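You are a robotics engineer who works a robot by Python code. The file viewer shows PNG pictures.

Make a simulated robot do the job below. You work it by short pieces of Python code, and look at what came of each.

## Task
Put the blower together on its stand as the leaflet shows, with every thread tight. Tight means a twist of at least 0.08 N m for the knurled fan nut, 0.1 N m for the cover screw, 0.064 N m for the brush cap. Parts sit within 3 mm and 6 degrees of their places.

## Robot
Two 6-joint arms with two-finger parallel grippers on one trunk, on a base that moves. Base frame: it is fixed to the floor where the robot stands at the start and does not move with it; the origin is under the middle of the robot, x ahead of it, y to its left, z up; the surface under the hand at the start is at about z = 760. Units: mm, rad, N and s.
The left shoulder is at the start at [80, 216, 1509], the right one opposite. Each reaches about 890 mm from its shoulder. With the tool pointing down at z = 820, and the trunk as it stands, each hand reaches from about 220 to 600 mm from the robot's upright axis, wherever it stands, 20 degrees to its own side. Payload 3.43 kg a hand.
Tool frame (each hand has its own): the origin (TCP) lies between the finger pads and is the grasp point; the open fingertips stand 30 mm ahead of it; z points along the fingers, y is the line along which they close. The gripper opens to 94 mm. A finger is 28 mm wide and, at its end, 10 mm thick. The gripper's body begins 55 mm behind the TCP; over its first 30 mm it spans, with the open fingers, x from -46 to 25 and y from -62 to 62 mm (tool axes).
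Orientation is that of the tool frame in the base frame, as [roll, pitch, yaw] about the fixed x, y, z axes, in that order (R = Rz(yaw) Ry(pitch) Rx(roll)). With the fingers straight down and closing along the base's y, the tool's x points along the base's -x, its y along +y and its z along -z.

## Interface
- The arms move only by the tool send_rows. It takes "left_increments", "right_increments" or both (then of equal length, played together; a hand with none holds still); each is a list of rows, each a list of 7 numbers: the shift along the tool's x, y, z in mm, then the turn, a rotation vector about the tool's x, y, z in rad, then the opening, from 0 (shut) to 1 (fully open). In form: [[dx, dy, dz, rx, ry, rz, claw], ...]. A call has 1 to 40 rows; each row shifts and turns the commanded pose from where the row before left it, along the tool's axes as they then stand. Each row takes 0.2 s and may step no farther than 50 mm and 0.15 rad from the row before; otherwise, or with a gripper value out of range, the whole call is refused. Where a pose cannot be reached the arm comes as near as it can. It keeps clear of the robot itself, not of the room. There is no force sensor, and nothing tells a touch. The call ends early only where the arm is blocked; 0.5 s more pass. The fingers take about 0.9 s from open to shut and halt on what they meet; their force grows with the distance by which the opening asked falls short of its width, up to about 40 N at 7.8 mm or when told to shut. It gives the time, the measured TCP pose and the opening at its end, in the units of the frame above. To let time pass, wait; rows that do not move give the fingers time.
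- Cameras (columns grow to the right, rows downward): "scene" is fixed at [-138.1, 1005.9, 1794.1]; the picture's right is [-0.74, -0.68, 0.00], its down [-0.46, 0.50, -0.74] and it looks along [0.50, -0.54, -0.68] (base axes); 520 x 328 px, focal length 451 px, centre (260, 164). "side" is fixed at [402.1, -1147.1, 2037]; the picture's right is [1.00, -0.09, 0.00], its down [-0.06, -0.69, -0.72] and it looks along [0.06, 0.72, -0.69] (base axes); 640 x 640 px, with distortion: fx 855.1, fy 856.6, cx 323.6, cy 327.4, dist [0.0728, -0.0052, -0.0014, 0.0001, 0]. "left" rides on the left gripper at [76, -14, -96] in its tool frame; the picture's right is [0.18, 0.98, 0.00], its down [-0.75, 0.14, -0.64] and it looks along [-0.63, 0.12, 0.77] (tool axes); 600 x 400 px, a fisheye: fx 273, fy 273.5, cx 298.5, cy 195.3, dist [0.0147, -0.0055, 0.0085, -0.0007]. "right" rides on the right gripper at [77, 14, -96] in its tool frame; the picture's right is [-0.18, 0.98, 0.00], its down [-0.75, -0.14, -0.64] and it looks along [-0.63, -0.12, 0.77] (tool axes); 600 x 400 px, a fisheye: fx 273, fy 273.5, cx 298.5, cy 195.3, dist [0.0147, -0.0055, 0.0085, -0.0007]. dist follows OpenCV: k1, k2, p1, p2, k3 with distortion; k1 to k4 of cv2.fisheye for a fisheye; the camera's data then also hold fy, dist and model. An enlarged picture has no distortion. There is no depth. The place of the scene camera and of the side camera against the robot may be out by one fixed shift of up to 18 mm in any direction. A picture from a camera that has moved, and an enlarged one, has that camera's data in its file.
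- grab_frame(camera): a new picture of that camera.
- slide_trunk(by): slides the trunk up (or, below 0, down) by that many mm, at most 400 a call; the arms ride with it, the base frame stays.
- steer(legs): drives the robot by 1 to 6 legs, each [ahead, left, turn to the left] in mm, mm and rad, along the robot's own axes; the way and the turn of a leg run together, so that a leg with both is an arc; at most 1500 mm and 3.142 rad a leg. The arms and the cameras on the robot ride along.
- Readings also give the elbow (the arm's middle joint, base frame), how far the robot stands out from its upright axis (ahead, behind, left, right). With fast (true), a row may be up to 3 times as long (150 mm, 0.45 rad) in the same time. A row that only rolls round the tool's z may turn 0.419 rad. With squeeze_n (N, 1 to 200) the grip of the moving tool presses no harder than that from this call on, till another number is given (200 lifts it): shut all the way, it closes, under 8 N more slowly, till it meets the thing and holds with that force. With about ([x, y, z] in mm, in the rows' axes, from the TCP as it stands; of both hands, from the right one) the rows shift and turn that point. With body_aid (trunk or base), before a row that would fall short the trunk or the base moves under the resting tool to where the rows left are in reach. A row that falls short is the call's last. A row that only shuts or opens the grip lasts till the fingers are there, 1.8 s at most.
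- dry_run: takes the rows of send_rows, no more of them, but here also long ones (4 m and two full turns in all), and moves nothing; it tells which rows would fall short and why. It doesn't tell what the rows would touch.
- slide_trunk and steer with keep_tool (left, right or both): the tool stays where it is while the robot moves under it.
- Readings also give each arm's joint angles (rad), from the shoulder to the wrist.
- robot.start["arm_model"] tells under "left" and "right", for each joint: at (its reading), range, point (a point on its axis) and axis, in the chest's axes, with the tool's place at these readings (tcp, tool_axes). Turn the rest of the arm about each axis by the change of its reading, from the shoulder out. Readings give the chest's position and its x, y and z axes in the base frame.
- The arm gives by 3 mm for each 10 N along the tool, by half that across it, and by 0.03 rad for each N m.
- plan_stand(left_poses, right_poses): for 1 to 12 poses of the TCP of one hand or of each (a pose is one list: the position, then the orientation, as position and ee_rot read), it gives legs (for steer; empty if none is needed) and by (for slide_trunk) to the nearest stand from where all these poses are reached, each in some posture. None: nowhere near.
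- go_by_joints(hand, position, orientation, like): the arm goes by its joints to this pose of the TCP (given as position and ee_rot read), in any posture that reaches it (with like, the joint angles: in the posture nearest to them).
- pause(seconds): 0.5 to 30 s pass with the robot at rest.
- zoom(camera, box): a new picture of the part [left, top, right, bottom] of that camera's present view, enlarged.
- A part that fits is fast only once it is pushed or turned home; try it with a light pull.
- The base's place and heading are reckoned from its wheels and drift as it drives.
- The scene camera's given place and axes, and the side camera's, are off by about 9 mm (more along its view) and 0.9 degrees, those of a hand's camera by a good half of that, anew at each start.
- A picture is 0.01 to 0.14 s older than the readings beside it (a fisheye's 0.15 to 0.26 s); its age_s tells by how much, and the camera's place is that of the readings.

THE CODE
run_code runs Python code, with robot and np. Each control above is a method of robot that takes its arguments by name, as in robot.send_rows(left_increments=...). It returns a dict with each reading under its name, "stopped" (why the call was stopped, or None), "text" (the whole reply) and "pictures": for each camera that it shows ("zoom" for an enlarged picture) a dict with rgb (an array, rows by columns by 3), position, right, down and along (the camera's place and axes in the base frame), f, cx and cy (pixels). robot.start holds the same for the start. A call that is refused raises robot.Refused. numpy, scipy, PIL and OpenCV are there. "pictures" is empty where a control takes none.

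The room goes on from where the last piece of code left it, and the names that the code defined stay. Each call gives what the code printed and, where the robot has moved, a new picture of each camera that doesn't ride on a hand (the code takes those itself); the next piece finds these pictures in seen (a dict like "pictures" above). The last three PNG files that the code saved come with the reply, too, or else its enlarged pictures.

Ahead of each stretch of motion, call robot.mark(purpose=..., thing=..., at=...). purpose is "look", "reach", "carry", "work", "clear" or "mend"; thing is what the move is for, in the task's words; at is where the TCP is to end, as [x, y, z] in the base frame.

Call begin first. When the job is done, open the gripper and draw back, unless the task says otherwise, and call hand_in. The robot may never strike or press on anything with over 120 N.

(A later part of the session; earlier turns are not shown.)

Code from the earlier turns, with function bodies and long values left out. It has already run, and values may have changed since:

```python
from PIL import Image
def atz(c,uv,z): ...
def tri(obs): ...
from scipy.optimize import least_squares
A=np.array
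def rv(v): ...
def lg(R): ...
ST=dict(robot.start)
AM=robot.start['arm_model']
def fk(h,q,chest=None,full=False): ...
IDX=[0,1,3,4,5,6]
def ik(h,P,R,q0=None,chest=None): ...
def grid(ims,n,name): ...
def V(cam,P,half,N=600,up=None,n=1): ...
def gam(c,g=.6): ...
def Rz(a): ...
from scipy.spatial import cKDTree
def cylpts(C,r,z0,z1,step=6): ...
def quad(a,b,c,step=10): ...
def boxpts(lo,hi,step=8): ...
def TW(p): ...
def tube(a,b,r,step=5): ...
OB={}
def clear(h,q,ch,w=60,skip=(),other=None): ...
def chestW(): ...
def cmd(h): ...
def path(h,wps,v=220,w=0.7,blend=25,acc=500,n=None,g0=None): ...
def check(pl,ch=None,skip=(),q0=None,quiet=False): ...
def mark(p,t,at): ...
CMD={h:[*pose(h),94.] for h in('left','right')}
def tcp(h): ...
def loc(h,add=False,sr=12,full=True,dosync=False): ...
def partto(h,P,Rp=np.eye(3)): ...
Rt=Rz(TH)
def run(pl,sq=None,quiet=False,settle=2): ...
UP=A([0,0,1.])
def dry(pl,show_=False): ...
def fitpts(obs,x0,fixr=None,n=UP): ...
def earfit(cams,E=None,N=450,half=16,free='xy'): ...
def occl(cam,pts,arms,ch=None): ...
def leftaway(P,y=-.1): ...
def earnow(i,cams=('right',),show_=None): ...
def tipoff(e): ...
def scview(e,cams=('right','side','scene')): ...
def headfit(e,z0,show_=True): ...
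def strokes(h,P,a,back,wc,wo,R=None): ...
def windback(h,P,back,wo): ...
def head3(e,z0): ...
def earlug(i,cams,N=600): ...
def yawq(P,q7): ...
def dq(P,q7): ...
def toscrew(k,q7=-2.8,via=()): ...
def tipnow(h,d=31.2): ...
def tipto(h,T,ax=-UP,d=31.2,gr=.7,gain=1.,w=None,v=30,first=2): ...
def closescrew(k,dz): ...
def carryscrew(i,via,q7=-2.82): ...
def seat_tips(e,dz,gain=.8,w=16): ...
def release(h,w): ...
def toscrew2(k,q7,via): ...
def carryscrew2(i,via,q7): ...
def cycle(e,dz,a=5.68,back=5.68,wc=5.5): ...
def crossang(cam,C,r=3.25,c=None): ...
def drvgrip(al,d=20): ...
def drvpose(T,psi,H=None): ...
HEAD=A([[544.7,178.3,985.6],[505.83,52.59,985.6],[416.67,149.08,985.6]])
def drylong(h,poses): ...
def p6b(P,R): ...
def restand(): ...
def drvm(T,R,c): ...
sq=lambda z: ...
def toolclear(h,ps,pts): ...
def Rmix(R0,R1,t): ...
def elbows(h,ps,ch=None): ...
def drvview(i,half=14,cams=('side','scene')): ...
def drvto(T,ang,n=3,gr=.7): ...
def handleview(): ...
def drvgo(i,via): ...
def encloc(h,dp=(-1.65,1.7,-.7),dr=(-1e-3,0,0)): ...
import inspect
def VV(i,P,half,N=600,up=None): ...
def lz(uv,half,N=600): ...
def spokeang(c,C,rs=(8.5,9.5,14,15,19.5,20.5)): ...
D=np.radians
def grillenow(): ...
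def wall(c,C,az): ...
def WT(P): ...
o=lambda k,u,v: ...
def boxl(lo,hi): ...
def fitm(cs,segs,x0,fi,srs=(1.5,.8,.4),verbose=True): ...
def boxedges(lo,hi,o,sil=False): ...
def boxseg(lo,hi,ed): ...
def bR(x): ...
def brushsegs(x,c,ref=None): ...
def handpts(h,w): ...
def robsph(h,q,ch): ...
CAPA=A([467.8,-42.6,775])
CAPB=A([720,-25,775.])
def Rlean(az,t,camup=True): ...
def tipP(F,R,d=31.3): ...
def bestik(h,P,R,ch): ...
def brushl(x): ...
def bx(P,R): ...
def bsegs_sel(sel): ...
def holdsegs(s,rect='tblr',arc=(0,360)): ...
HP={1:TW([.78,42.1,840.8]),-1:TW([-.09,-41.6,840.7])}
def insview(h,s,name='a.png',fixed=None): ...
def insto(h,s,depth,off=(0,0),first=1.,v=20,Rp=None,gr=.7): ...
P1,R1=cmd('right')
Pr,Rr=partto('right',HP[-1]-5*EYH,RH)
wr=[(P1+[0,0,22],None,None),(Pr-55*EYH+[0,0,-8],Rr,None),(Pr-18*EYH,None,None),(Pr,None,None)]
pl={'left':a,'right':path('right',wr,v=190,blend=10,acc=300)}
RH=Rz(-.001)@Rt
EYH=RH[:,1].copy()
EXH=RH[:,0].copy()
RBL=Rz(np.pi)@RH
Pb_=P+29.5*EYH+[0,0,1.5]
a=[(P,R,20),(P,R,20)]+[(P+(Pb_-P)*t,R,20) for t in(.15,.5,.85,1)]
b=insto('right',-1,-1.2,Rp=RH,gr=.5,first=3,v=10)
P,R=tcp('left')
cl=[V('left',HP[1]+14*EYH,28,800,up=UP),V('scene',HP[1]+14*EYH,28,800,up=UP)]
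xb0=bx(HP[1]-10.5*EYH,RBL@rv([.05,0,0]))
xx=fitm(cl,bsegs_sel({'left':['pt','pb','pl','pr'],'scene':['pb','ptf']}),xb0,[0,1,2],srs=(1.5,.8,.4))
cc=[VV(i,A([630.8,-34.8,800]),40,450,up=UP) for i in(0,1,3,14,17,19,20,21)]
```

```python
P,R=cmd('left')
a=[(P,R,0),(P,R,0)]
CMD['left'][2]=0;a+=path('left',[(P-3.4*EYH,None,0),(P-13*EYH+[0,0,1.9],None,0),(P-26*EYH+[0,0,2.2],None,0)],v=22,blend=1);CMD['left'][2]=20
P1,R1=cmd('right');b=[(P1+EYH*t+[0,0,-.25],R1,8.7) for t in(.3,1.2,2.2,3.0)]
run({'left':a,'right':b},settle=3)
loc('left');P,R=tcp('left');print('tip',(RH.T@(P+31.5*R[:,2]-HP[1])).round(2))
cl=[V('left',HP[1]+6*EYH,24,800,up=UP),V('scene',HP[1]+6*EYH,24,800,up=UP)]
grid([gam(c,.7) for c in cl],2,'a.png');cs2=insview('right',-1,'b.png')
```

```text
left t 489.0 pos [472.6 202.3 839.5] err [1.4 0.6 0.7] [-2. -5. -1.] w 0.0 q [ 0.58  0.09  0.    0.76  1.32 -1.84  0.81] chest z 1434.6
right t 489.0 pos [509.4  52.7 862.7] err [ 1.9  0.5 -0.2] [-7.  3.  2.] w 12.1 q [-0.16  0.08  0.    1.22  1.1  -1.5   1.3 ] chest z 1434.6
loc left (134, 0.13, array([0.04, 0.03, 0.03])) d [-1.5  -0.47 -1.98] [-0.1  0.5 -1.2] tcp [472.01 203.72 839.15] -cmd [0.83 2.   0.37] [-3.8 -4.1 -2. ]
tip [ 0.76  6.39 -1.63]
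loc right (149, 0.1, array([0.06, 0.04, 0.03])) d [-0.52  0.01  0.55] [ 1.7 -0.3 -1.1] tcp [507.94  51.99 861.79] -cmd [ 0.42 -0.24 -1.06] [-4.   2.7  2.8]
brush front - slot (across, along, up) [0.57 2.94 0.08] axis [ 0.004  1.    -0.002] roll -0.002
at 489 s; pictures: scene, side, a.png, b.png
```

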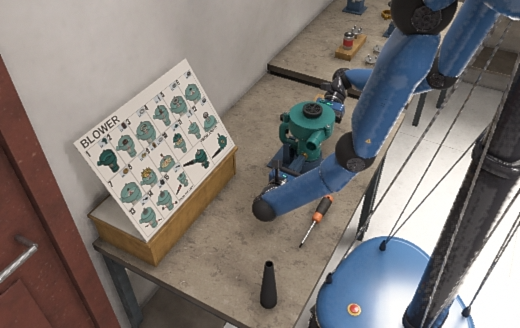

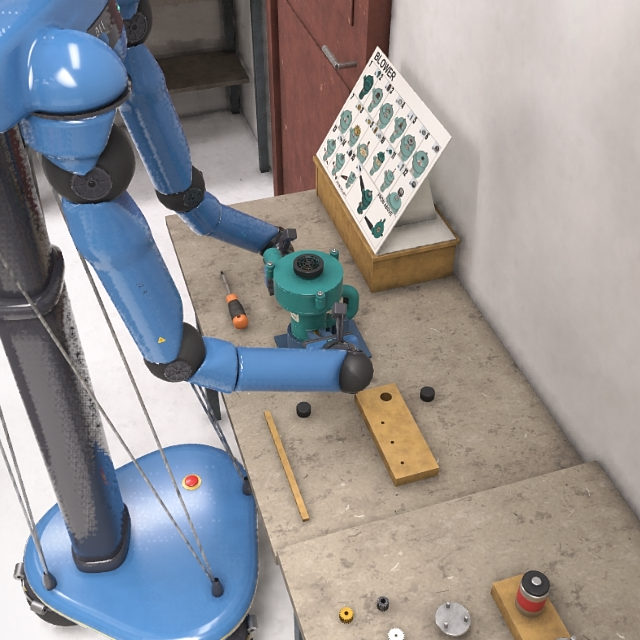

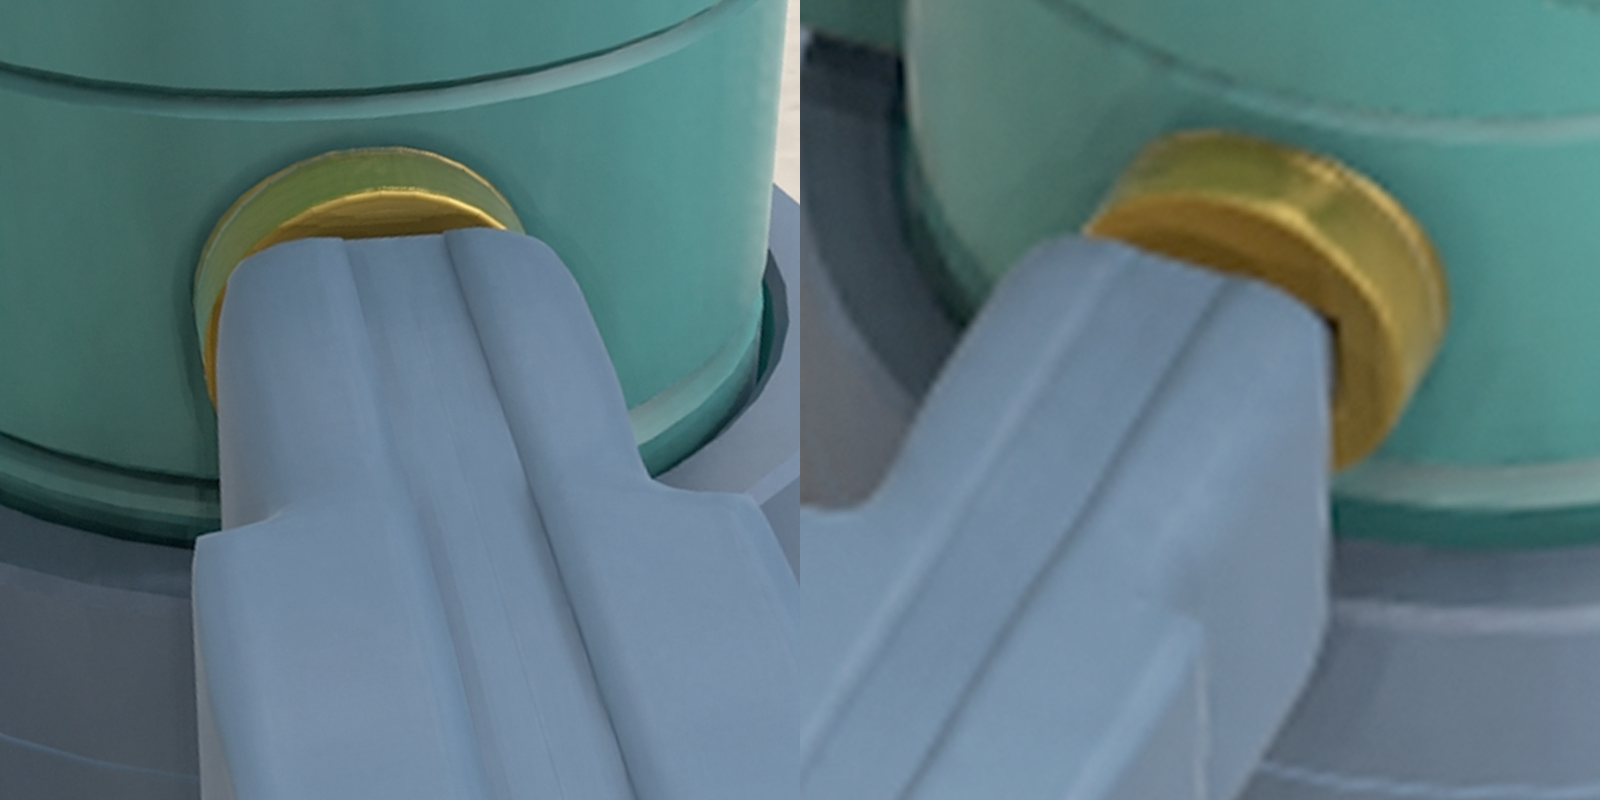

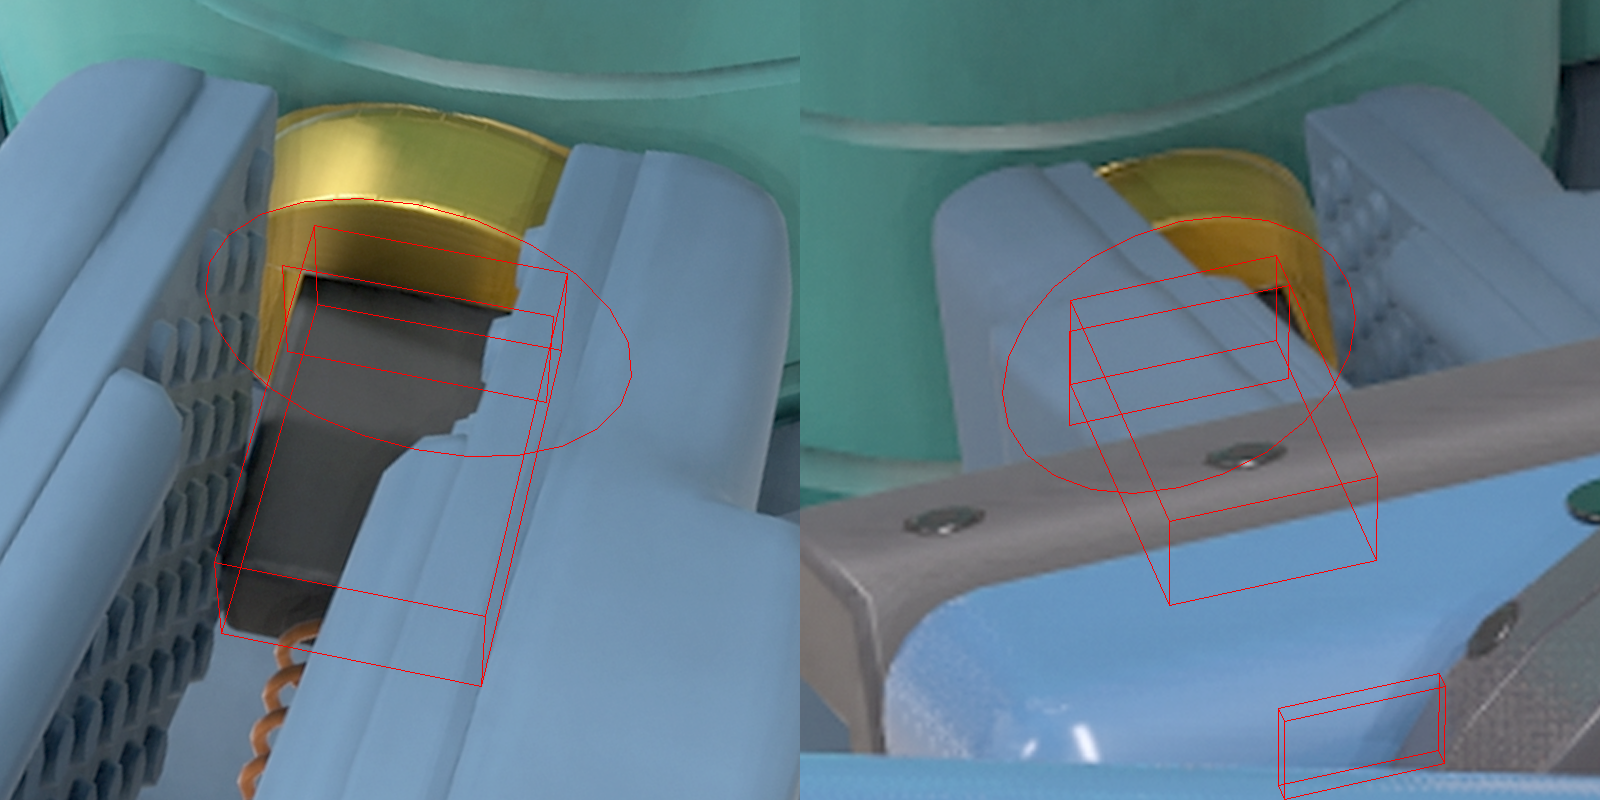

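```python
P,R=cmd('left');a=[(P-EYH*t,R,0) for t in(.6,1.4,2)]
P1,R1=cmd('right');b=[(P1+(6*EYH-.3*EXH)*t,R1,8.7) for t in(.2,.5,.8,1)]
run({'left':a,'right':b},settle=3)
loc('left');P,R=tcp('left');print('tip',(RH.T@(P+31.5*R[:,2]-HP[1])).round(2))
cs2=insview('right',-1,'b.png')
```

```text
left t 490.5 pos [472.3 202.  839.9] err [0.6 2.2 1.1] [-2. -4. -5.] w 0.0 q [ 0.58  0.09  0.    0.77  1.33 -1.84  0.82] chest z 1433.9
right t 490.5 pos [507.3  58.7 862.2] err [ 1.5  0.7 -0.7] [-8.  3.  1.] w 12.1 q [-0.18  0.08  0.    1.23  1.1  -1.49  1.31] chest z 1433.9
loc left (142, 0.12, array([0.04, 0.03, 0.04])) d [-1.62 -0.52 -1.92] [ 0.1  0.4 -1. ] tcp [471.63 203.4  839.58] -cmd [-0.01  3.62  0.79] [-3.4 -3.9 -1. ]
tip [ 0.35  6.16 -1.22]
loc right (130, 0.1, array([0.06, 0.04, 0.03])) d [ 0.27 -2.14 -0.53] [ 1.6 -0.2  2. ] tcp [506.78  57.15 862.28] -cmd [ 0.96 -0.84 -0.57] [-4.8  2.9  2.8]
brush front - slot (across, along, up) [0.64 8.21 0.54] axis [ 0.004  1.    -0.003] roll -0.003
at 491 s; pictures: scene, side, b.png
```

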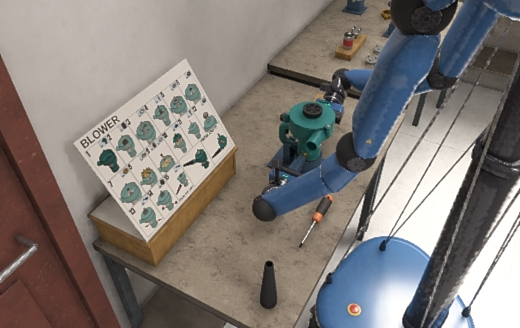

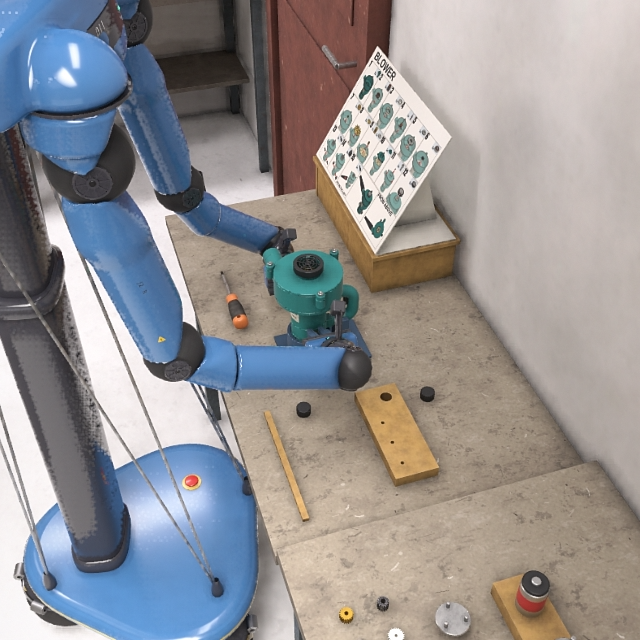

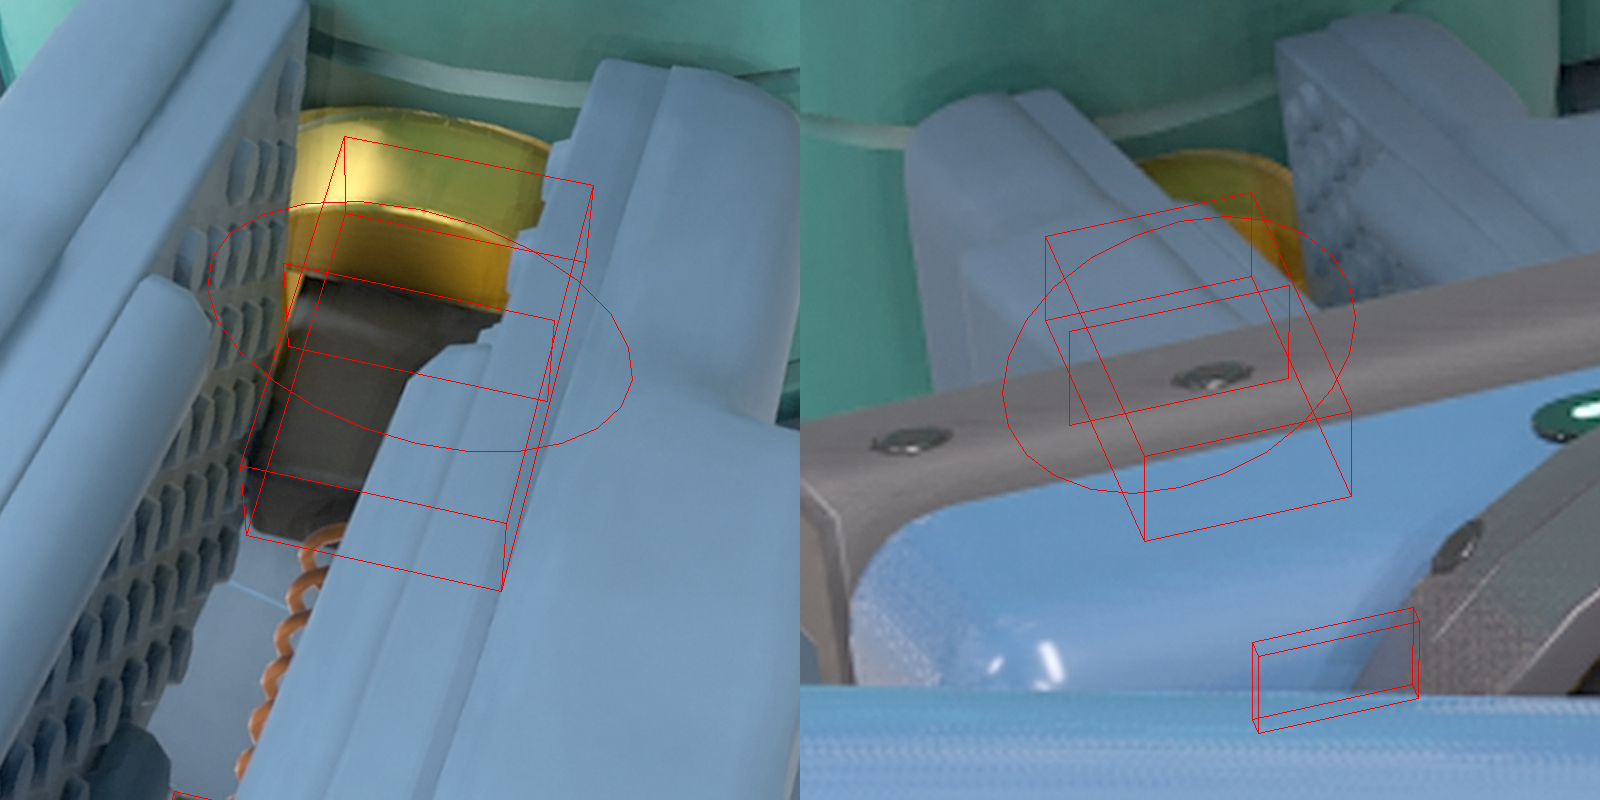

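```python
ims=[]
for nm,C0,ii in(('A',CAPA,(14,1,23,2,3)),('B',CAPB,(14,1,3,17,19))):
    cs=[VV(i,C0-[0,0,6],22,360,up=UP) for i in ii];globals()['cv'+nm]=cs;ims+=[gam(c,.6) for c in cs]
grid(ims,5,'a.png')
cb=V('side',TW([85,-160,783]),70,900,up=UP);Image.fromarray(cb['rgb']).save('b.png')
cb14=VV(14,TW([85,-160,783]),70,900,up=UP);grid([cb,cb14],2,'b.png')
```

```text
at 491 s; pictures: a.png, b.png
```

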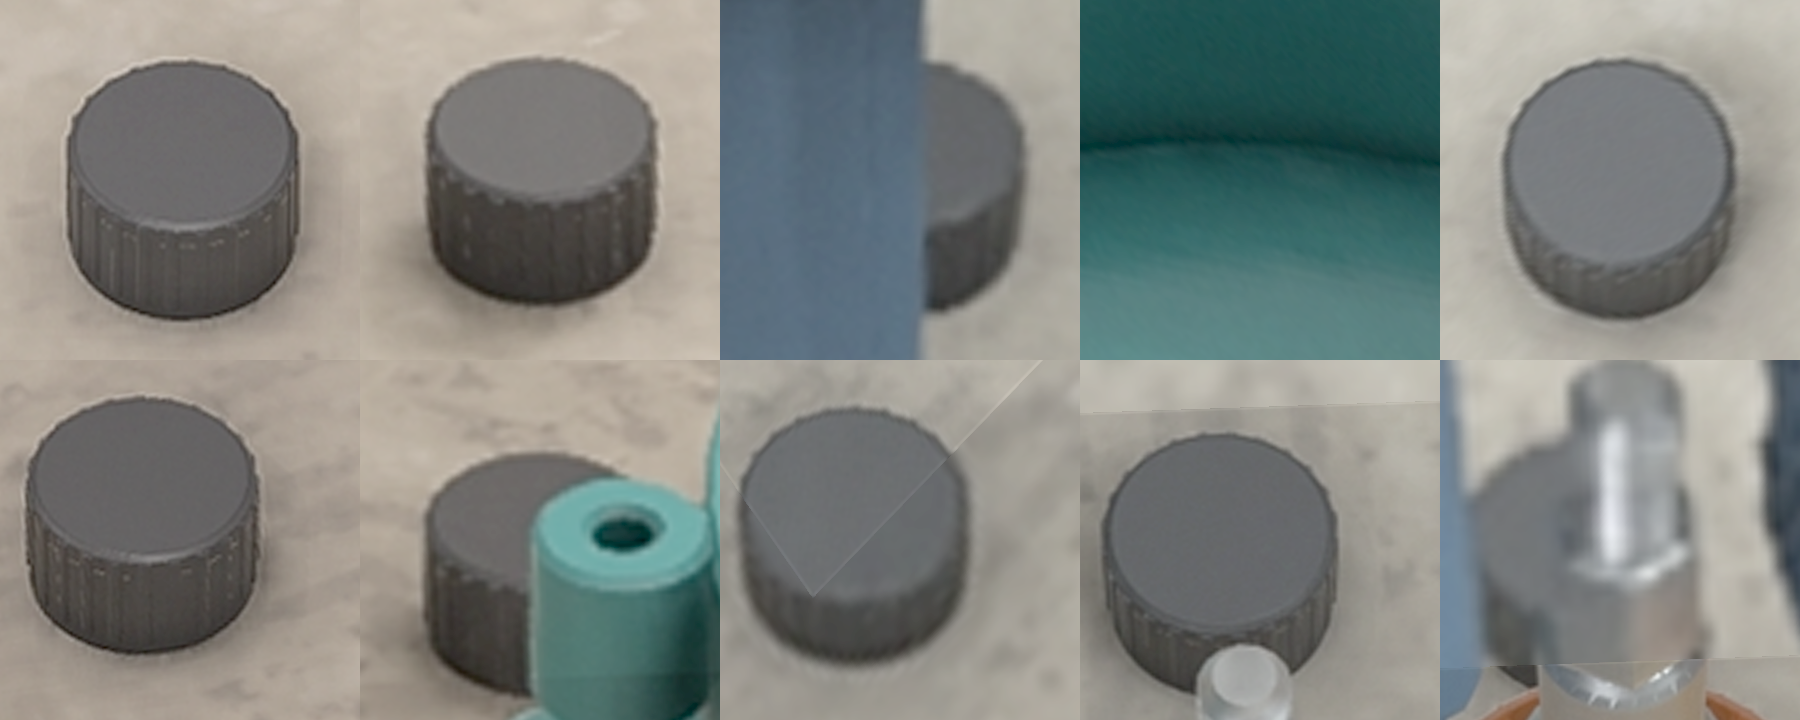

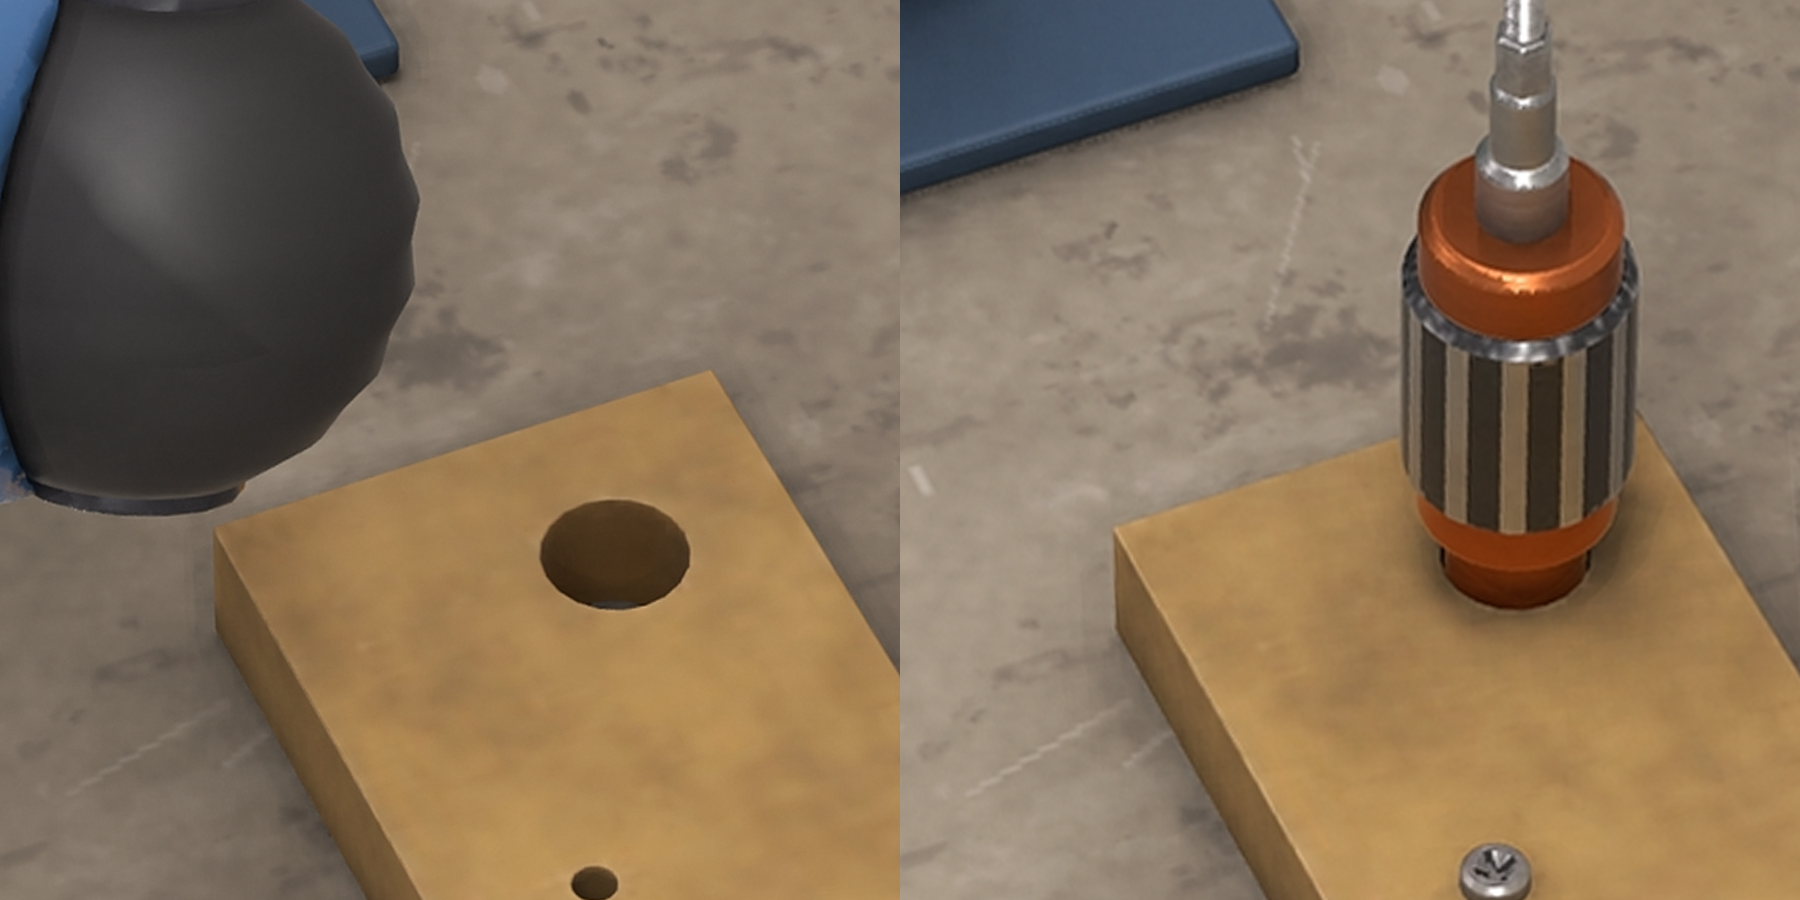

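```python
print('block',WT(atz(cb,(215,528),783)).round(1),WT(atz(cb,(215,630),759)).round(1),WT(atz(cb,(710,371),783)).round(1))
xa=fitpts([(cvA[0],[(68,150),(100,85),(185,60),(265,85),(298,148)]),(cvA[1],[(67,135),(100,78),(180,57),(260,78),(296,135)]),(cvA[4],[(64,165),(95,90),(178,58),(262,90),(295,165)])],[468,-42.6,775,14])
xb_=fitpts([(cvB[0],[(27,130),(60,62),(143,37),(225,62),(260,128)]),(cvB[2],[(21,150),(55,75),(135,47),(215,75),(249,150)]),(cvB[3],[(23,175),(58,100),(140,73),(222,100),(257,172)])],[715,-22,775,14],fixr=xa[3])
CAPA=xa[:3].copy();CAPB=xb_[:3].copy();print(WT(CAPA).round(1),WT(CAPB).round(1))
OB['capA']=cylpts(CAPA,14,759,775,3);OB['capB']=cylpts(CAPB,14,759,775,3)
OB['block']=np.vstack([quad(TW([37.2,-147,783]),TW([44.7,-380.5,783]),TW([121.5,-145,783]),3),quad(TW([37.2,-147,783]),TW([44.7,-380.5,783]),TW([37.2,-147,759]),3)])
OB['tails']=np.vstack([tube(HP[s],HP[s]+s*8*EYH,6,2) for s in(1,-1)]+[tube(HP[s],HP[s]-s*9*EYH,11,2) for s in(1,-1)])
RLA=Rlean(D(-100),0)
P,R=cmd('left')
wl=[(P+35*EYH+[0,0,4],None,None),(TW([-60,140,870]),Rmix(R,RLA,.2),15),(TW([-150,85,870]),Rmix(R,RLA,.6),30),(TW([-175,-20,850]),RLA,44)]
P1,R1=cmd('right');R78=Rlean(np.arctan2(EYH[1],EYH[0]),D(78));Fp=HP[-1]+.4*EXH-(29.9+3.6)*EYH+[0,0,-1.5]
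e0=tcp('right')[0]-P1
Pp=tipP(Fp,R78,31.2)-e0
b=[(P1,R1,20),(P1,R1,20)];CMD['right'][2]=20;b+=path('right',[(P1-6*EYH,None,None),(Pp,R78,None)],v=60,blend=2,w=.4);CMD['right'][2]=8.7
pl={'left':path('left',wl,v=220,blend=16),'right':b}
check(pl,skip=());print(elbows('left',pl['left']));print(dry(pl)['text'][:200])
print([(RH.T@(p+31.2*r[:,2]-HP[-1])).round(1) for p,r,g in b])
```

```text
block [  45.2 -160.8  783. ] [  45.  -160.3  759. ] [ 129.1 -160.8  783. ]
[468.14 -43.42 776.22  13.97] rms 0.086
[716.56 -20.69 776.05  14.  ] rms 0.164
[ -60.4 -160.2  776.2] [ 186.4 -196.5  776. ]
left rows 15 ikerr (4.3, 3) margin (0.0, 5) dq 0.36 q [-0.94 -0.36  0.    1.97 -0.   -1.6   2.33] {'housing': (11, 7), 'driver': (48, 6), 'tails': (4, 0), 'table_arm': (38, 0), 'table': (35, 0)}
right rows 7 ikerr (0.0, 14) margin (0.39, 5) dq 0.13 q [-0.03  0.23  0.    0.77  1.29 -1.62  0.98] {'housing': (3, 0), 'block': (36, 6), 'capA': (47, 6), 'tails': (1, 0), 'table': (53, 6)}
[(133, 254, -358), (131, 259, -357), (94, 230, -363), (65, 202, -363), (42, 178, -360), (17, 157, -354), (-11, 141, -345), (-45, 135, -332), (-83, 148, -319), (-106, 204, -313), (-92, 268, -317), (-53, 304, -328), (-10, 307, -341), (14, 296, -349), (22, 291, -351)]
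left hand would fall short: row 4, 6, 7, 8, 9, 10, 11, 12, 13, 14, 15 (row 4: joint 5 at its end (1 is at the shoulder); short by 8.0 mm and 0.035 rad; another posture of the arm reaches the last pose
[array([ 0. , -0.2,  8. ]), array([ 0. , -0.2,  8. ]), array([ 0. , -6.7,  7.7]), array([ -0.1, -13.6,   5.3]), array([ -0.2, -20.6,   2.9]), array([ -0.3, -27.7,   0.6]), array([ -0.3, -32.5,  -0.9])]
at 491 s; pictures: scene, side
```

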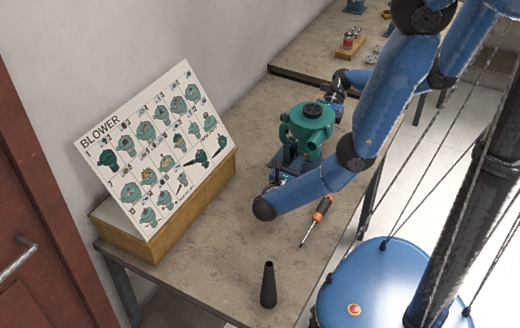

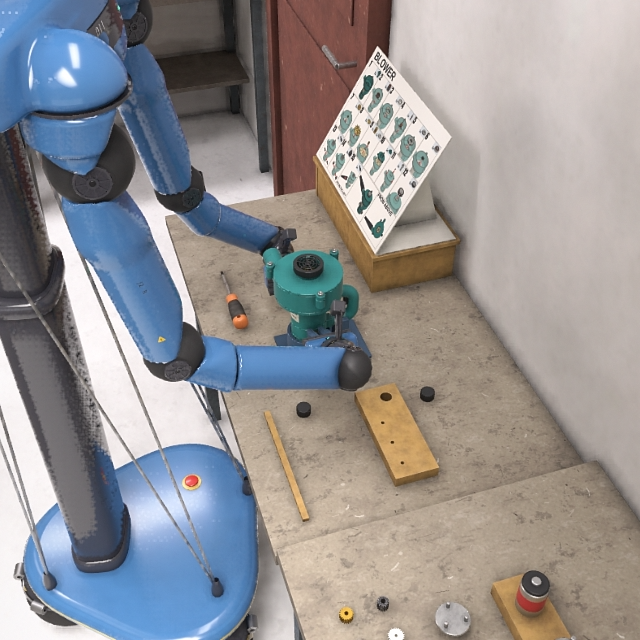

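```python
OB['block']=TW(boxpts([45,-380.5,759],[129,-160.5,783],4))
def tryl(wl,v=220,blend=16,show=True,h='left'):
    ps=path(h,wl,v=v,blend=blend);qs,e=check({h:ps});E=elbows(h,ps);print('min elbow radius',min(int(np.hypot(a,b)) for a,b,c in E),dry({h:ps})['text'][:230]);return ps
RLA=Rlean(D(-140),0)
for azc in(-140,-167):
    RLA=Rlean(D(azc),0)
    wl=[(P+35*EYH+[0,0,4],None,None),(TW([-15,170,850]),Rmix(R,RLA,.55),15),(TW([-70,185,850]),Rmix(R,RLA,.9),25),(TW([-145,120,850]),RLA,35),(TW([-160,-10,840]),RLA,44)]
    ps=tryl(wl)
```

```text
left rows 21 ikerr (0.0, 20) margin (0.04, 5) dq 0.34 q [-0.86 -0.37  0.    1.94 -0.   -1.57  1.55] {'housing': (4, 15), 'driver': (26, 15), 'tails': (4, 0), 'table_arm': (38, 0), 'table': (35, 0)}
min elbow radius 177 every row is in reach
left rows 22 ikerr (4.3, 7) margin (0.0, 5) dq 0.35 q [-0.86 -0.37  0.    1.94 -0.   -1.57  1.08] {'housing': (15, 0), 'driver': (26, 16), 'tails': (4, 0), 'table_arm': (38, 0), 'table': (35, 0)}
min elbow radius 183 left hand would fall short: row 8 (row 8: joint 5 at its end (1 is at the shoulder); short by 9.0 mm and 0.14 rad; another posture of the arm reaches the last pose; with body_aid the robot looks for a place from which the rows are
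at 491 s; pictures: scene, side
```

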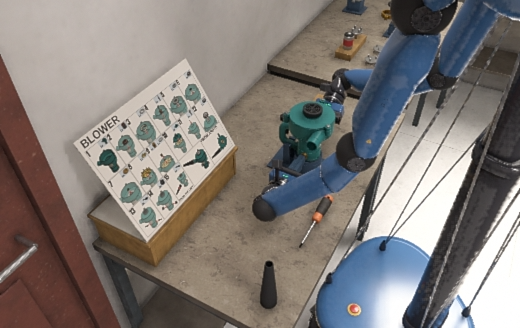

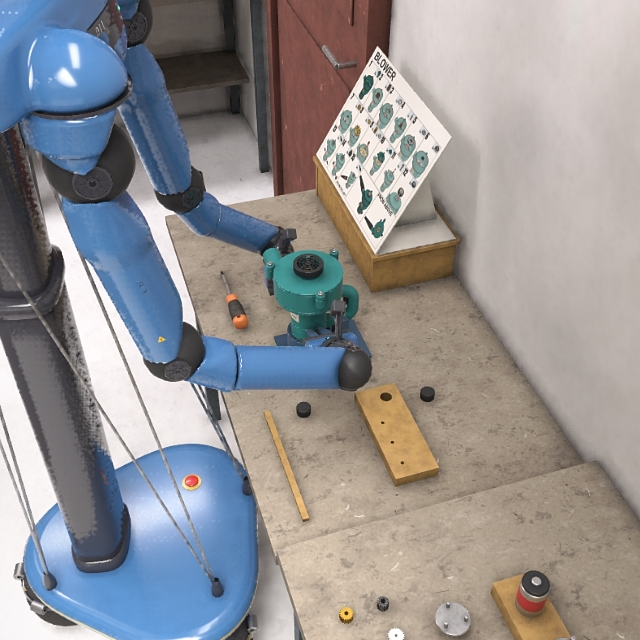

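```python
import time
from scipy.interpolate import BSpline
from scipy.optimize import minimize
def planj(h,q0,q1,ch,w=30,nv=3,marg=18,skip=(),extra=None,other=None,N=26,init=None,ends=(.1,.1),emin=195,iters=60):
    pts=np.vstack([v for k,v in OB.items() if k not in skip]);T=cKDTree(pts);H=handpts(h,w);H=H[np.random.RandomState(0).rand(len(H))<.12]
    if extra is not None: H=np.vstack([H,extra])
    if other is not None:
        c2,r2,P2,R2=robsph(other[0],other[1],ch);T2=cKDTree(handpts(other[0],other[2])@R2.T+P2)
    n=nv+2;k=min(3,n-1);kn=np.r_[[0]*k,np.linspace(0,1,n-k+1),[1]*k];ts=np.linspace(0,1,N);B=BSpline(kn,np.eye(n),k)(ts)
    rg=A(AM[h]['range'])[IDX];q0=A(q0,float);q1=A(q1,float)
    ramp=np.clip(np.minimum(ts/ends[0],(1-ts)/ends[1]),0,1)
    def Qs(x,B=B):
        Q=np.zeros((len(B),7));Q[:,IDX]=B@np.vstack([q0[IDX],x.reshape(nv,6),q1[IDX]]);return Q
    def f(x):
        Q=Qs(x);r=[];Ps=[];Rs=[]
        for q,a in zip(Q,ramp):
            c,rr,P,R=robsph(h,q,ch);X=H@R.T+P;d=min(T.query(X,distance_upper_bound=60)[0].min(),(T.query(c,distance_upper_bound=130)[0]-rr).min(),60,X[:,2].min()-759,(c[:,2]-rr).min()-759)
            if other is not None: d=min(d,T2.query(X,distance_upper_bound=80)[0].min()-15,(np.linalg.norm(c[:,None]-c2[None],axis=2)-rr[:,None]-r2[None]).min()-15,(np.linalg.norm(X[::5,None]-c2[None],axis=2)-r2).min()-15,(T2.query(c)[0]-rr).min()-15)
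            er=np.hypot(*(c[6:]-ch[0])[:,:2].T).min()
            m=np.minimum(q[IDX]-rg[:,0],rg[:,1]-q[IDX]).min()
            r+=[6*max(0,marg*a-d),3*max(0,emin-er)*a,1500*max(0,.08-m)*a,600*max(0,.45-q[3])*a];Ps.append(P);Rs.append(R)
        dP=np.diff(Ps,axis=0);dR=A([lg(a.T@b) for a,b in zip(Rs[:-1],Rs[1:])])
        return np.r_[r,dP.ravel()*.6,dR.ravel()*130,np.diff(Q,axis=0).ravel()*60]
    g=BSpline(kn,np.eye(n),k);gv=[kn[i+1:i+k+1].mean() for i in range(1,n-1)]
    x0=np.ravel([q0[IDX]+(q1-q0)[IDX]*t for t in gv]) if init is None else np.ravel(A(init)[:,IDX])
    t0=time.time();s=least_squares(f,x0,max_nfev=iters,diff_step=None,x_scale=1,method='trf',jac='2-point',ftol=1e-3)
    pen=s.fun[:4*N].reshape(N,4).max(0)/[6,3,1500,600];print('plan',round(time.time()-t0),'s; shortfalls',pen.round(2),'cost',round(s.cost))
    Q=Qs(s.x,g(np.linspace(0,1,14)));return [fk(h,q,ch) for q in Q],Q
ch=chestW();Ps_,Rs_=cmd('left');qa,_=ik('left',Ps_+30*EYH+[0,0,2],Rs_)
RLA=Rlean(D(-125),0);PA=A([CAPA[0],CAPA[1],762+30.])
qb,_=ik('left',PA+[0,0,35],RLA,[-.8,.12,0,1.3,0,-1.45,1.7]);print(qa.round(2),qb.round(2))
ini=[ik('left',TW(p),r,[0,0,0,1.5,.5,-1.7,1])[0] for p,r in(([-15,170,850],Rmix(Rs_,RLA,.6)),([-150,140,850],Rlean(D(-160),0)),([-170,-60,840],RLA))]
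WP,Qp=planj('left',qa,qb,ch,init=ini,skip=('capA',))
for (p,r),q in zip(WP,Qp): print(WT(p).round(0),q.round(2),{k:round(v) for k,v in clear('left',q,ch,30).items() if v<40})
```

```text
[ 0.67  0.13  0.    0.72  1.26 -1.9   0.8 ] [-0.8   0.13  0.    1.4  -0.   -1.54  1.75]
plan 23 s; shortfalls [17.54  0.    0.    0.  ] cost 63925
[  5. 107. 841.] [ 0.67  0.13  0.    0.72  1.26 -1.9   0.8 ] {'housing': 37, 'tails': 27, 'table_arm': 40, 'table': 36}
[-16. 118. 819.] [ 0.63  0.01  0.    1.09  0.94 -1.87  0.75] {'housing': 38, 'tails': 32, 'table': 33}
[-33. 129. 811.] [ 0.54 -0.1   0.    1.38  0.68 -1.83  0.72] {'housing': 18, 'table': 18}
[-47. 134. 814.] [ 0.42 -0.2   0.    1.61  0.48 -1.77  0.7 ] {'housing': 1, 'driver': 27, 'table': 19}
[-60. 130. 824.] [ 0.28 -0.29  0.    1.77  0.33 -1.72  0.71] {'housing': 1, 'driver': 20, 'table': 28}
[-73. 119. 834.] [ 0.12 -0.36  0.    1.89  0.22 -1.67  0.75] {'housing': 1, 'driver': 19, 'table': 40}
[-87. 103. 841.] [-0.06 -0.41  0.    1.96  0.14 -1.62  0.84] {'housing': 1, 'driver': 21}
[-101.   82.  845.] [-0.25 -0.43  0.    1.99  0.09 -1.6   0.98] {'housing': 1, 'driver': 24}
[-115.   59.  845.] [-0.43 -0.43  0.    1.99  0.05 -1.58  1.17] {'housing': 0, 'driver': 29}
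[-126.   31.  841.] [-0.59 -0.4   0.    1.96  0.03 -1.58  1.37] {'housing': 2}
[-132.   -3.  832.] [-0.73 -0.33  0.    1.88  0.02 -1.58  1.56] {'housing': 13}
[-129.  -46.  824.] [-0.81 -0.22  0.    1.77  0.01 -1.58  1.71] {'housing': 18, 'table': 33}
[-109.  -99.  819.] [-0.84 -0.07  0.    1.61  0.   -1.57  1.78] {'housing': 33, 'bar': 32, 'table': 28}
[ -57. -159.  827.] [-0.8   0.13  0.    1.4  -0.   -1.54  1.75] {'capA': 21, 'table': 37}
at 491 s; pictures: none, as the robot has not moved
```

```python
def sdcyl(X,c,r,z0,z1):
    a=np.hypot(X[:,0]-c[0],X[:,1]-c[1])-r;b=np.maximum(z0-X[:,2],X[:,2]-z1)
    return np.hypot(np.maximum(a,0),np.maximum(b,0))+np.minimum(np.maximum(a,b),0)
def sdbox(X,lo,hi):
    d=np.maximum(A(lo)-X,X-A(hi));return np.linalg.norm(np.maximum(d,0),axis=1)+np.minimum(d.max(1),0)
EARS=[WT(h)[:2] for h in HEAD]
def sdh(X):
    X=WT(X);o=[sdcyl(X,(0,0),68,921,978),sdcyl(X,(0,0),57,905,922),sdcyl(X,(0,0),30,970,998),sdcyl(X,(0,0),35,759,910),sdcyl(X,(0,0),42,759,822),sdbox(X,[35,-12,838],[112,12,925]),sdbox(X,[52,-23,759],[74,23,852])]
    o+=[sdcyl(X,e,9,948,986) for e in EARS]+[sdcyl(X[:,[0,2,1]],(-44.4,950),18,0,105)]
    return np.min(o,0)
src=inspect.getsource(planj).replace("60,X[:,2].min()-759","60,sdh(X).min(),(sdh(c)-rr).min(),X[:,2].min()-759");exec(src)
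ini=[ik('left',TW(p),r,[0,0,0,1.5,.5,-1.7,1])[0] for p,r in(([-10,160,845],Rmix(Rs_,Rlean(D(-150),0),.6)),([-100,190,840],Rlean(D(-160),0)),([-170,90,835],Rlean(D(-165),0)),([-165,-70,835],Rlean(D(-150),0)))]
WP,Qp=planj('left',qa,qb,ch,init=ini,nv=4,skip=('capA','housing'),marg=16,emin=190,N=34,iters=40)
for (p,r),q in zip(WP,Qp): print(WT(p).round(0),q.round(2),{k:round(v) for k,v in clear('left',q,ch,30).items() if v<40})
```

```text
plan 49 s; shortfalls [10.56  0.71  0.    0.  ] cost 14506
[  5. 107. 841.] [ 0.67  0.13  0.    0.72  1.26 -1.9   0.8 ] {'housing': 37, 'tails': 27, 'table_arm': 40, 'table': 36}
[-21. 120. 819.] [ 0.56 -0.02  0.    1.21  0.81 -1.88  0.6 ] {'housing': 37, 'tails': 34, 'table': 26}
[-40. 141. 814.] [ 0.46 -0.16  0.    1.55  0.5  -1.81  0.45] {'housing': 16, 'driver': 32, 'table': 16}
[-61. 154. 818.] [ 0.36 -0.29  0.    1.76  0.29 -1.72  0.34] {'housing': 17, 'driver': 17, 'table': 22}
[-82. 156. 824.] [ 0.24 -0.4   0.    1.89  0.15 -1.63  0.3 ] {'housing': 7, 'driver': 7, 'table': 29}
[-99. 150. 830.] [ 0.1  -0.48  0.    1.97  0.07 -1.56  0.32] {'housing': 2, 'driver': 8, 'table': 37}
[-112.  136.  835.] [-0.06 -0.53  0.    2.02  0.03 -1.51  0.41] {'housing': 15, 'driver': 13}
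[-122.  116.  837.] [-0.23 -0.54  0.    2.03  0.   -1.49  0.54] {'housing': 13, 'driver': 15}
[-129.   90.  835.] [-0.4  -0.53  0.    2.02 -0.   -1.49  0.72] {'housing': 20, 'driver': 13}
[-134.   56.  833.] [-0.57 -0.48  0.    1.98 -0.   -1.5   0.91] {'housing': 19, 'driver': 24}
[-137.   13.  829.] [-0.72 -0.39  0.    1.92 -0.   -1.53  1.12] {'housing': 20, 'table': 39}
[-133.  -39.  825.] [-0.82 -0.26  0.    1.81 -0.   -1.55  1.34] {'housing': 24, 'table': 35}
[-113.  -99.  823.] [-0.86 -0.09  0.    1.64 -0.   -1.55  1.55] {'housing': 33, 'bar': 30, 'table': 33}
[ -57. -159.  827.] [-0.8   0.13  0.    1.4  -0.   -1.54  1.75] {'capA': 21, 'table': 37}
at 491 s; pictures: none, as the robot has not moved
```

```python
adj={1:[-18,122,824],2:[-36,148,822],3:[-58,170,830],4:[-86,180,840],5:[-115,175,844],6:[-136,152,844],7:[-144,120,844],8:[-144,86,842],9:[-143,50,838],10:[-142,10,832],11:[-136,-39,828]}
WPA=[(TW(adj[i]) if i in adj else p,r) for i,(p,r) in enumerate(WP)]
wl=[(p,r,g) for (p,r),g in zip(WPA[:11],np.linspace(0,44,11))]
ps=tryl(wl,v=220,blend=10)
q=A(ST['left_joint angles'])
for p,r,g in ps:
    q,_=ik('left',p,r,q);X=handpts('left',g)@r.T+p;print(WT(p).round(0),q.round(2),round(sdh(X).min()),{k:round(v) for k,v in clear('left',q,ch,g).items() if v<25})
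```

```text
left rows 21 ikerr (0.0, 20) margin (0.1, 5) dq 0.35 q [-0.74 -0.39  0.    1.93 -0.   -1.53  1.15] {'housing': (15, 0), 'driver': (19, 14), 'tails': (4, 0), 'table_arm': (38, 0), 'table': (27, 9)}
min elbow radius 179 every row is in reach
[  2.  85. 839.] [ 0.6   0.11  0.    0.74  1.31 -1.85  0.81] 12 {'housing': 16, 'tails': 6}
[  4. 107. 840.] [ 0.66  0.14  0.    0.71  1.24 -1.9   0.78] 34 {}
[ -0. 110. 837.] [ 0.65  0.12  0.    0.82  1.16 -1.9   0.76] 38 {}
[ -5. 113. 834.] [ 0.64  0.09  0.    0.92  1.07 -1.91  0.72] 40 {}
[ -9. 116. 831.] [ 0.62  0.06  0.    1.02  0.98 -1.91  0.69] 41 {}
[-14. 119. 827.] [ 0.59  0.03  0.    1.12  0.9  -1.91  0.65] 43 {}
[-18. 122. 824.] [ 0.57 -0.    0.    1.22  0.81 -1.9   0.61] 40 {}
[-23. 130. 823.] [ 0.55 -0.04  0.    1.32  0.72 -1.89  0.56] 32 {}
[-28. 137. 823.] [ 0.52 -0.07  0.    1.42  0.63 -1.88  0.52] 27 {}
[-33. 144. 822.] [ 0.5  -0.11  0.    1.51  0.54 -1.86  0.46] 23 {}
[-40. 152. 824.] [ 0.47 -0.16  0.    1.6   0.45 -1.84  0.41] 25 {'housing': 25}
[-49. 161. 827.] [ 0.45 -0.21  0.    1.7   0.36 -1.82  0.35] 35 {}
[-59. 170. 830.] [ 0.42 -0.27  0.    1.79  0.27 -1.78  0.29] 28 {}
[-75. 176. 836.] [ 0.39 -0.35  0.    1.89  0.19 -1.74  0.22] 25 {'driver': 24}
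[-95. 178. 841.] [ 0.33 -0.44  0.    1.98  0.11 -1.67  0.17] 27 {'driver': 21}
[-121.  169.  844.] [ 0.19 -0.54  0.    2.05  0.05 -1.57  0.2 ] 21 {'housing': 19, 'driver': 21}
[-141.  132.  844.] [-0.15 -0.6   0.    2.08  0.01 -1.49  0.47] 33 {'driver': 22}
[-144.   90.  842.] [-0.43 -0.56  0.    2.06 -0.   -1.5   0.74] 35 {'driver': 21}
[-143.   48.  838.] [-0.61 -0.47  0.    2.   -0.   -1.52  0.96] 22 {'housing': 18}
[-142.   19.  833.] [-0.7  -0.41  0.    1.94 -0.   -1.53  1.09] 27 {'housing': 22}
[-142.   10.  832.] [-0.72 -0.39  0.    1.93 -0.   -1.53  1.13] 26 {'housing': 21}
at 491 s; pictures: scene, side
```

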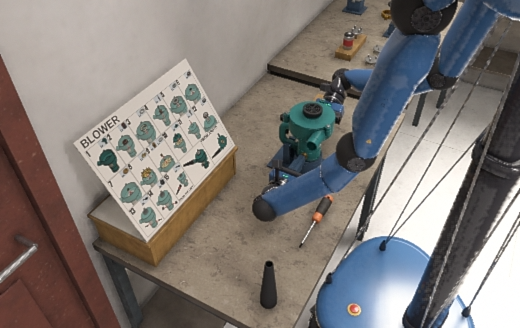

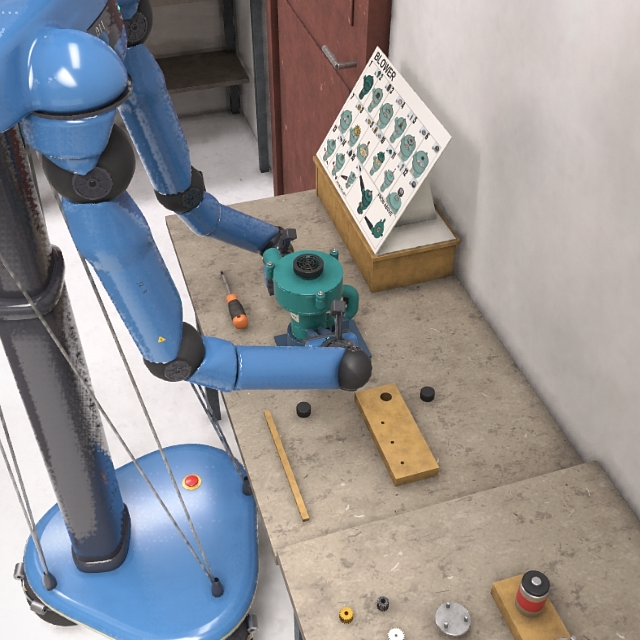

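```python
adj.update({3:[-57,164,830],4:[-85,173,840],5:[-115,170,844],6:[-137,148,844]})
WPA=[(TW(adj[i]) if i in adj else p,r) for i,(p,r) in enumerate(WP)]
wl=[(p,r,g) for (p,r),g in zip(WPA[:11],np.linspace(0,44,11))]
ps=tryl(wl,v=190,blend=10)
mark('reach','brush cap',PA)
run({'left':ps,'right':b},settle=2)
loc('right');loc('left');P,R=tcp('right');print('tip',(RH.T@(P+31.2*R[:,2]-HP[-1])).round(2))
cr=[V('right',HP[-1]-14*EYH,28,600,up=UP),V('side',HP[-1]-14*EYH,28,600,up=UP),V('scene',HP[1]+3*EYH,20,600,up=UP)]
grid([gam(c,.7) for c in cr],3,'a.png')
```

```text
left rows 21 ikerr (0.0, 20) margin (0.1, 5) dq 0.32 q [-0.74 -0.39  0.    1.93 -0.   -1.53  1.15] {'housing': (15, 0), 'driver': (20, 14), 'tails': (4, 0), 'table_arm': (38, 0), 'table': (27, 9)}
min elbow radius 181 every row is in reach
left t 495.2 pos [349.5 102.4 832.6] err [ 0.7 -0.3  0.6] [ 0.  1. -2.] w 43.3 q [-0.74 -0.39  0.    1.93 -0.   -1.53  1.15] chest z 1435.8
right t 495.2 pos [515.4  25.2 845.6] err [ 1.5  1.2 -0.7] [-2. -0.  1.] w 20.1 q [-0.04  0.24  0.    0.76  1.29 -1.61  0.97] chest z 1435.8
loc right (182, 0.11, array([0.04, 0.03, 0.02])) d [ 0.85 -1.61 -0.16] [0.6 0.2 0.3] tcp [514.98  23.39 844.69] -cmd [ 1.08 -0.57 -1.56] [-1.7 -0.5  0. ]
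loc left (197, 0.18, array([0.03, 0.03, 0.02])) d [-0.92 -1.45 -0.56] [-0.9  0.4 -0.7] tcp [349.08 101.05 833.69] -cmd [ 0.28 -1.7   1.69] [ 0.1 -1.9 -0.9]
tip [  0.57 -33.28  -2.55]
at 495 s; pictures: scene, side, a.png
```

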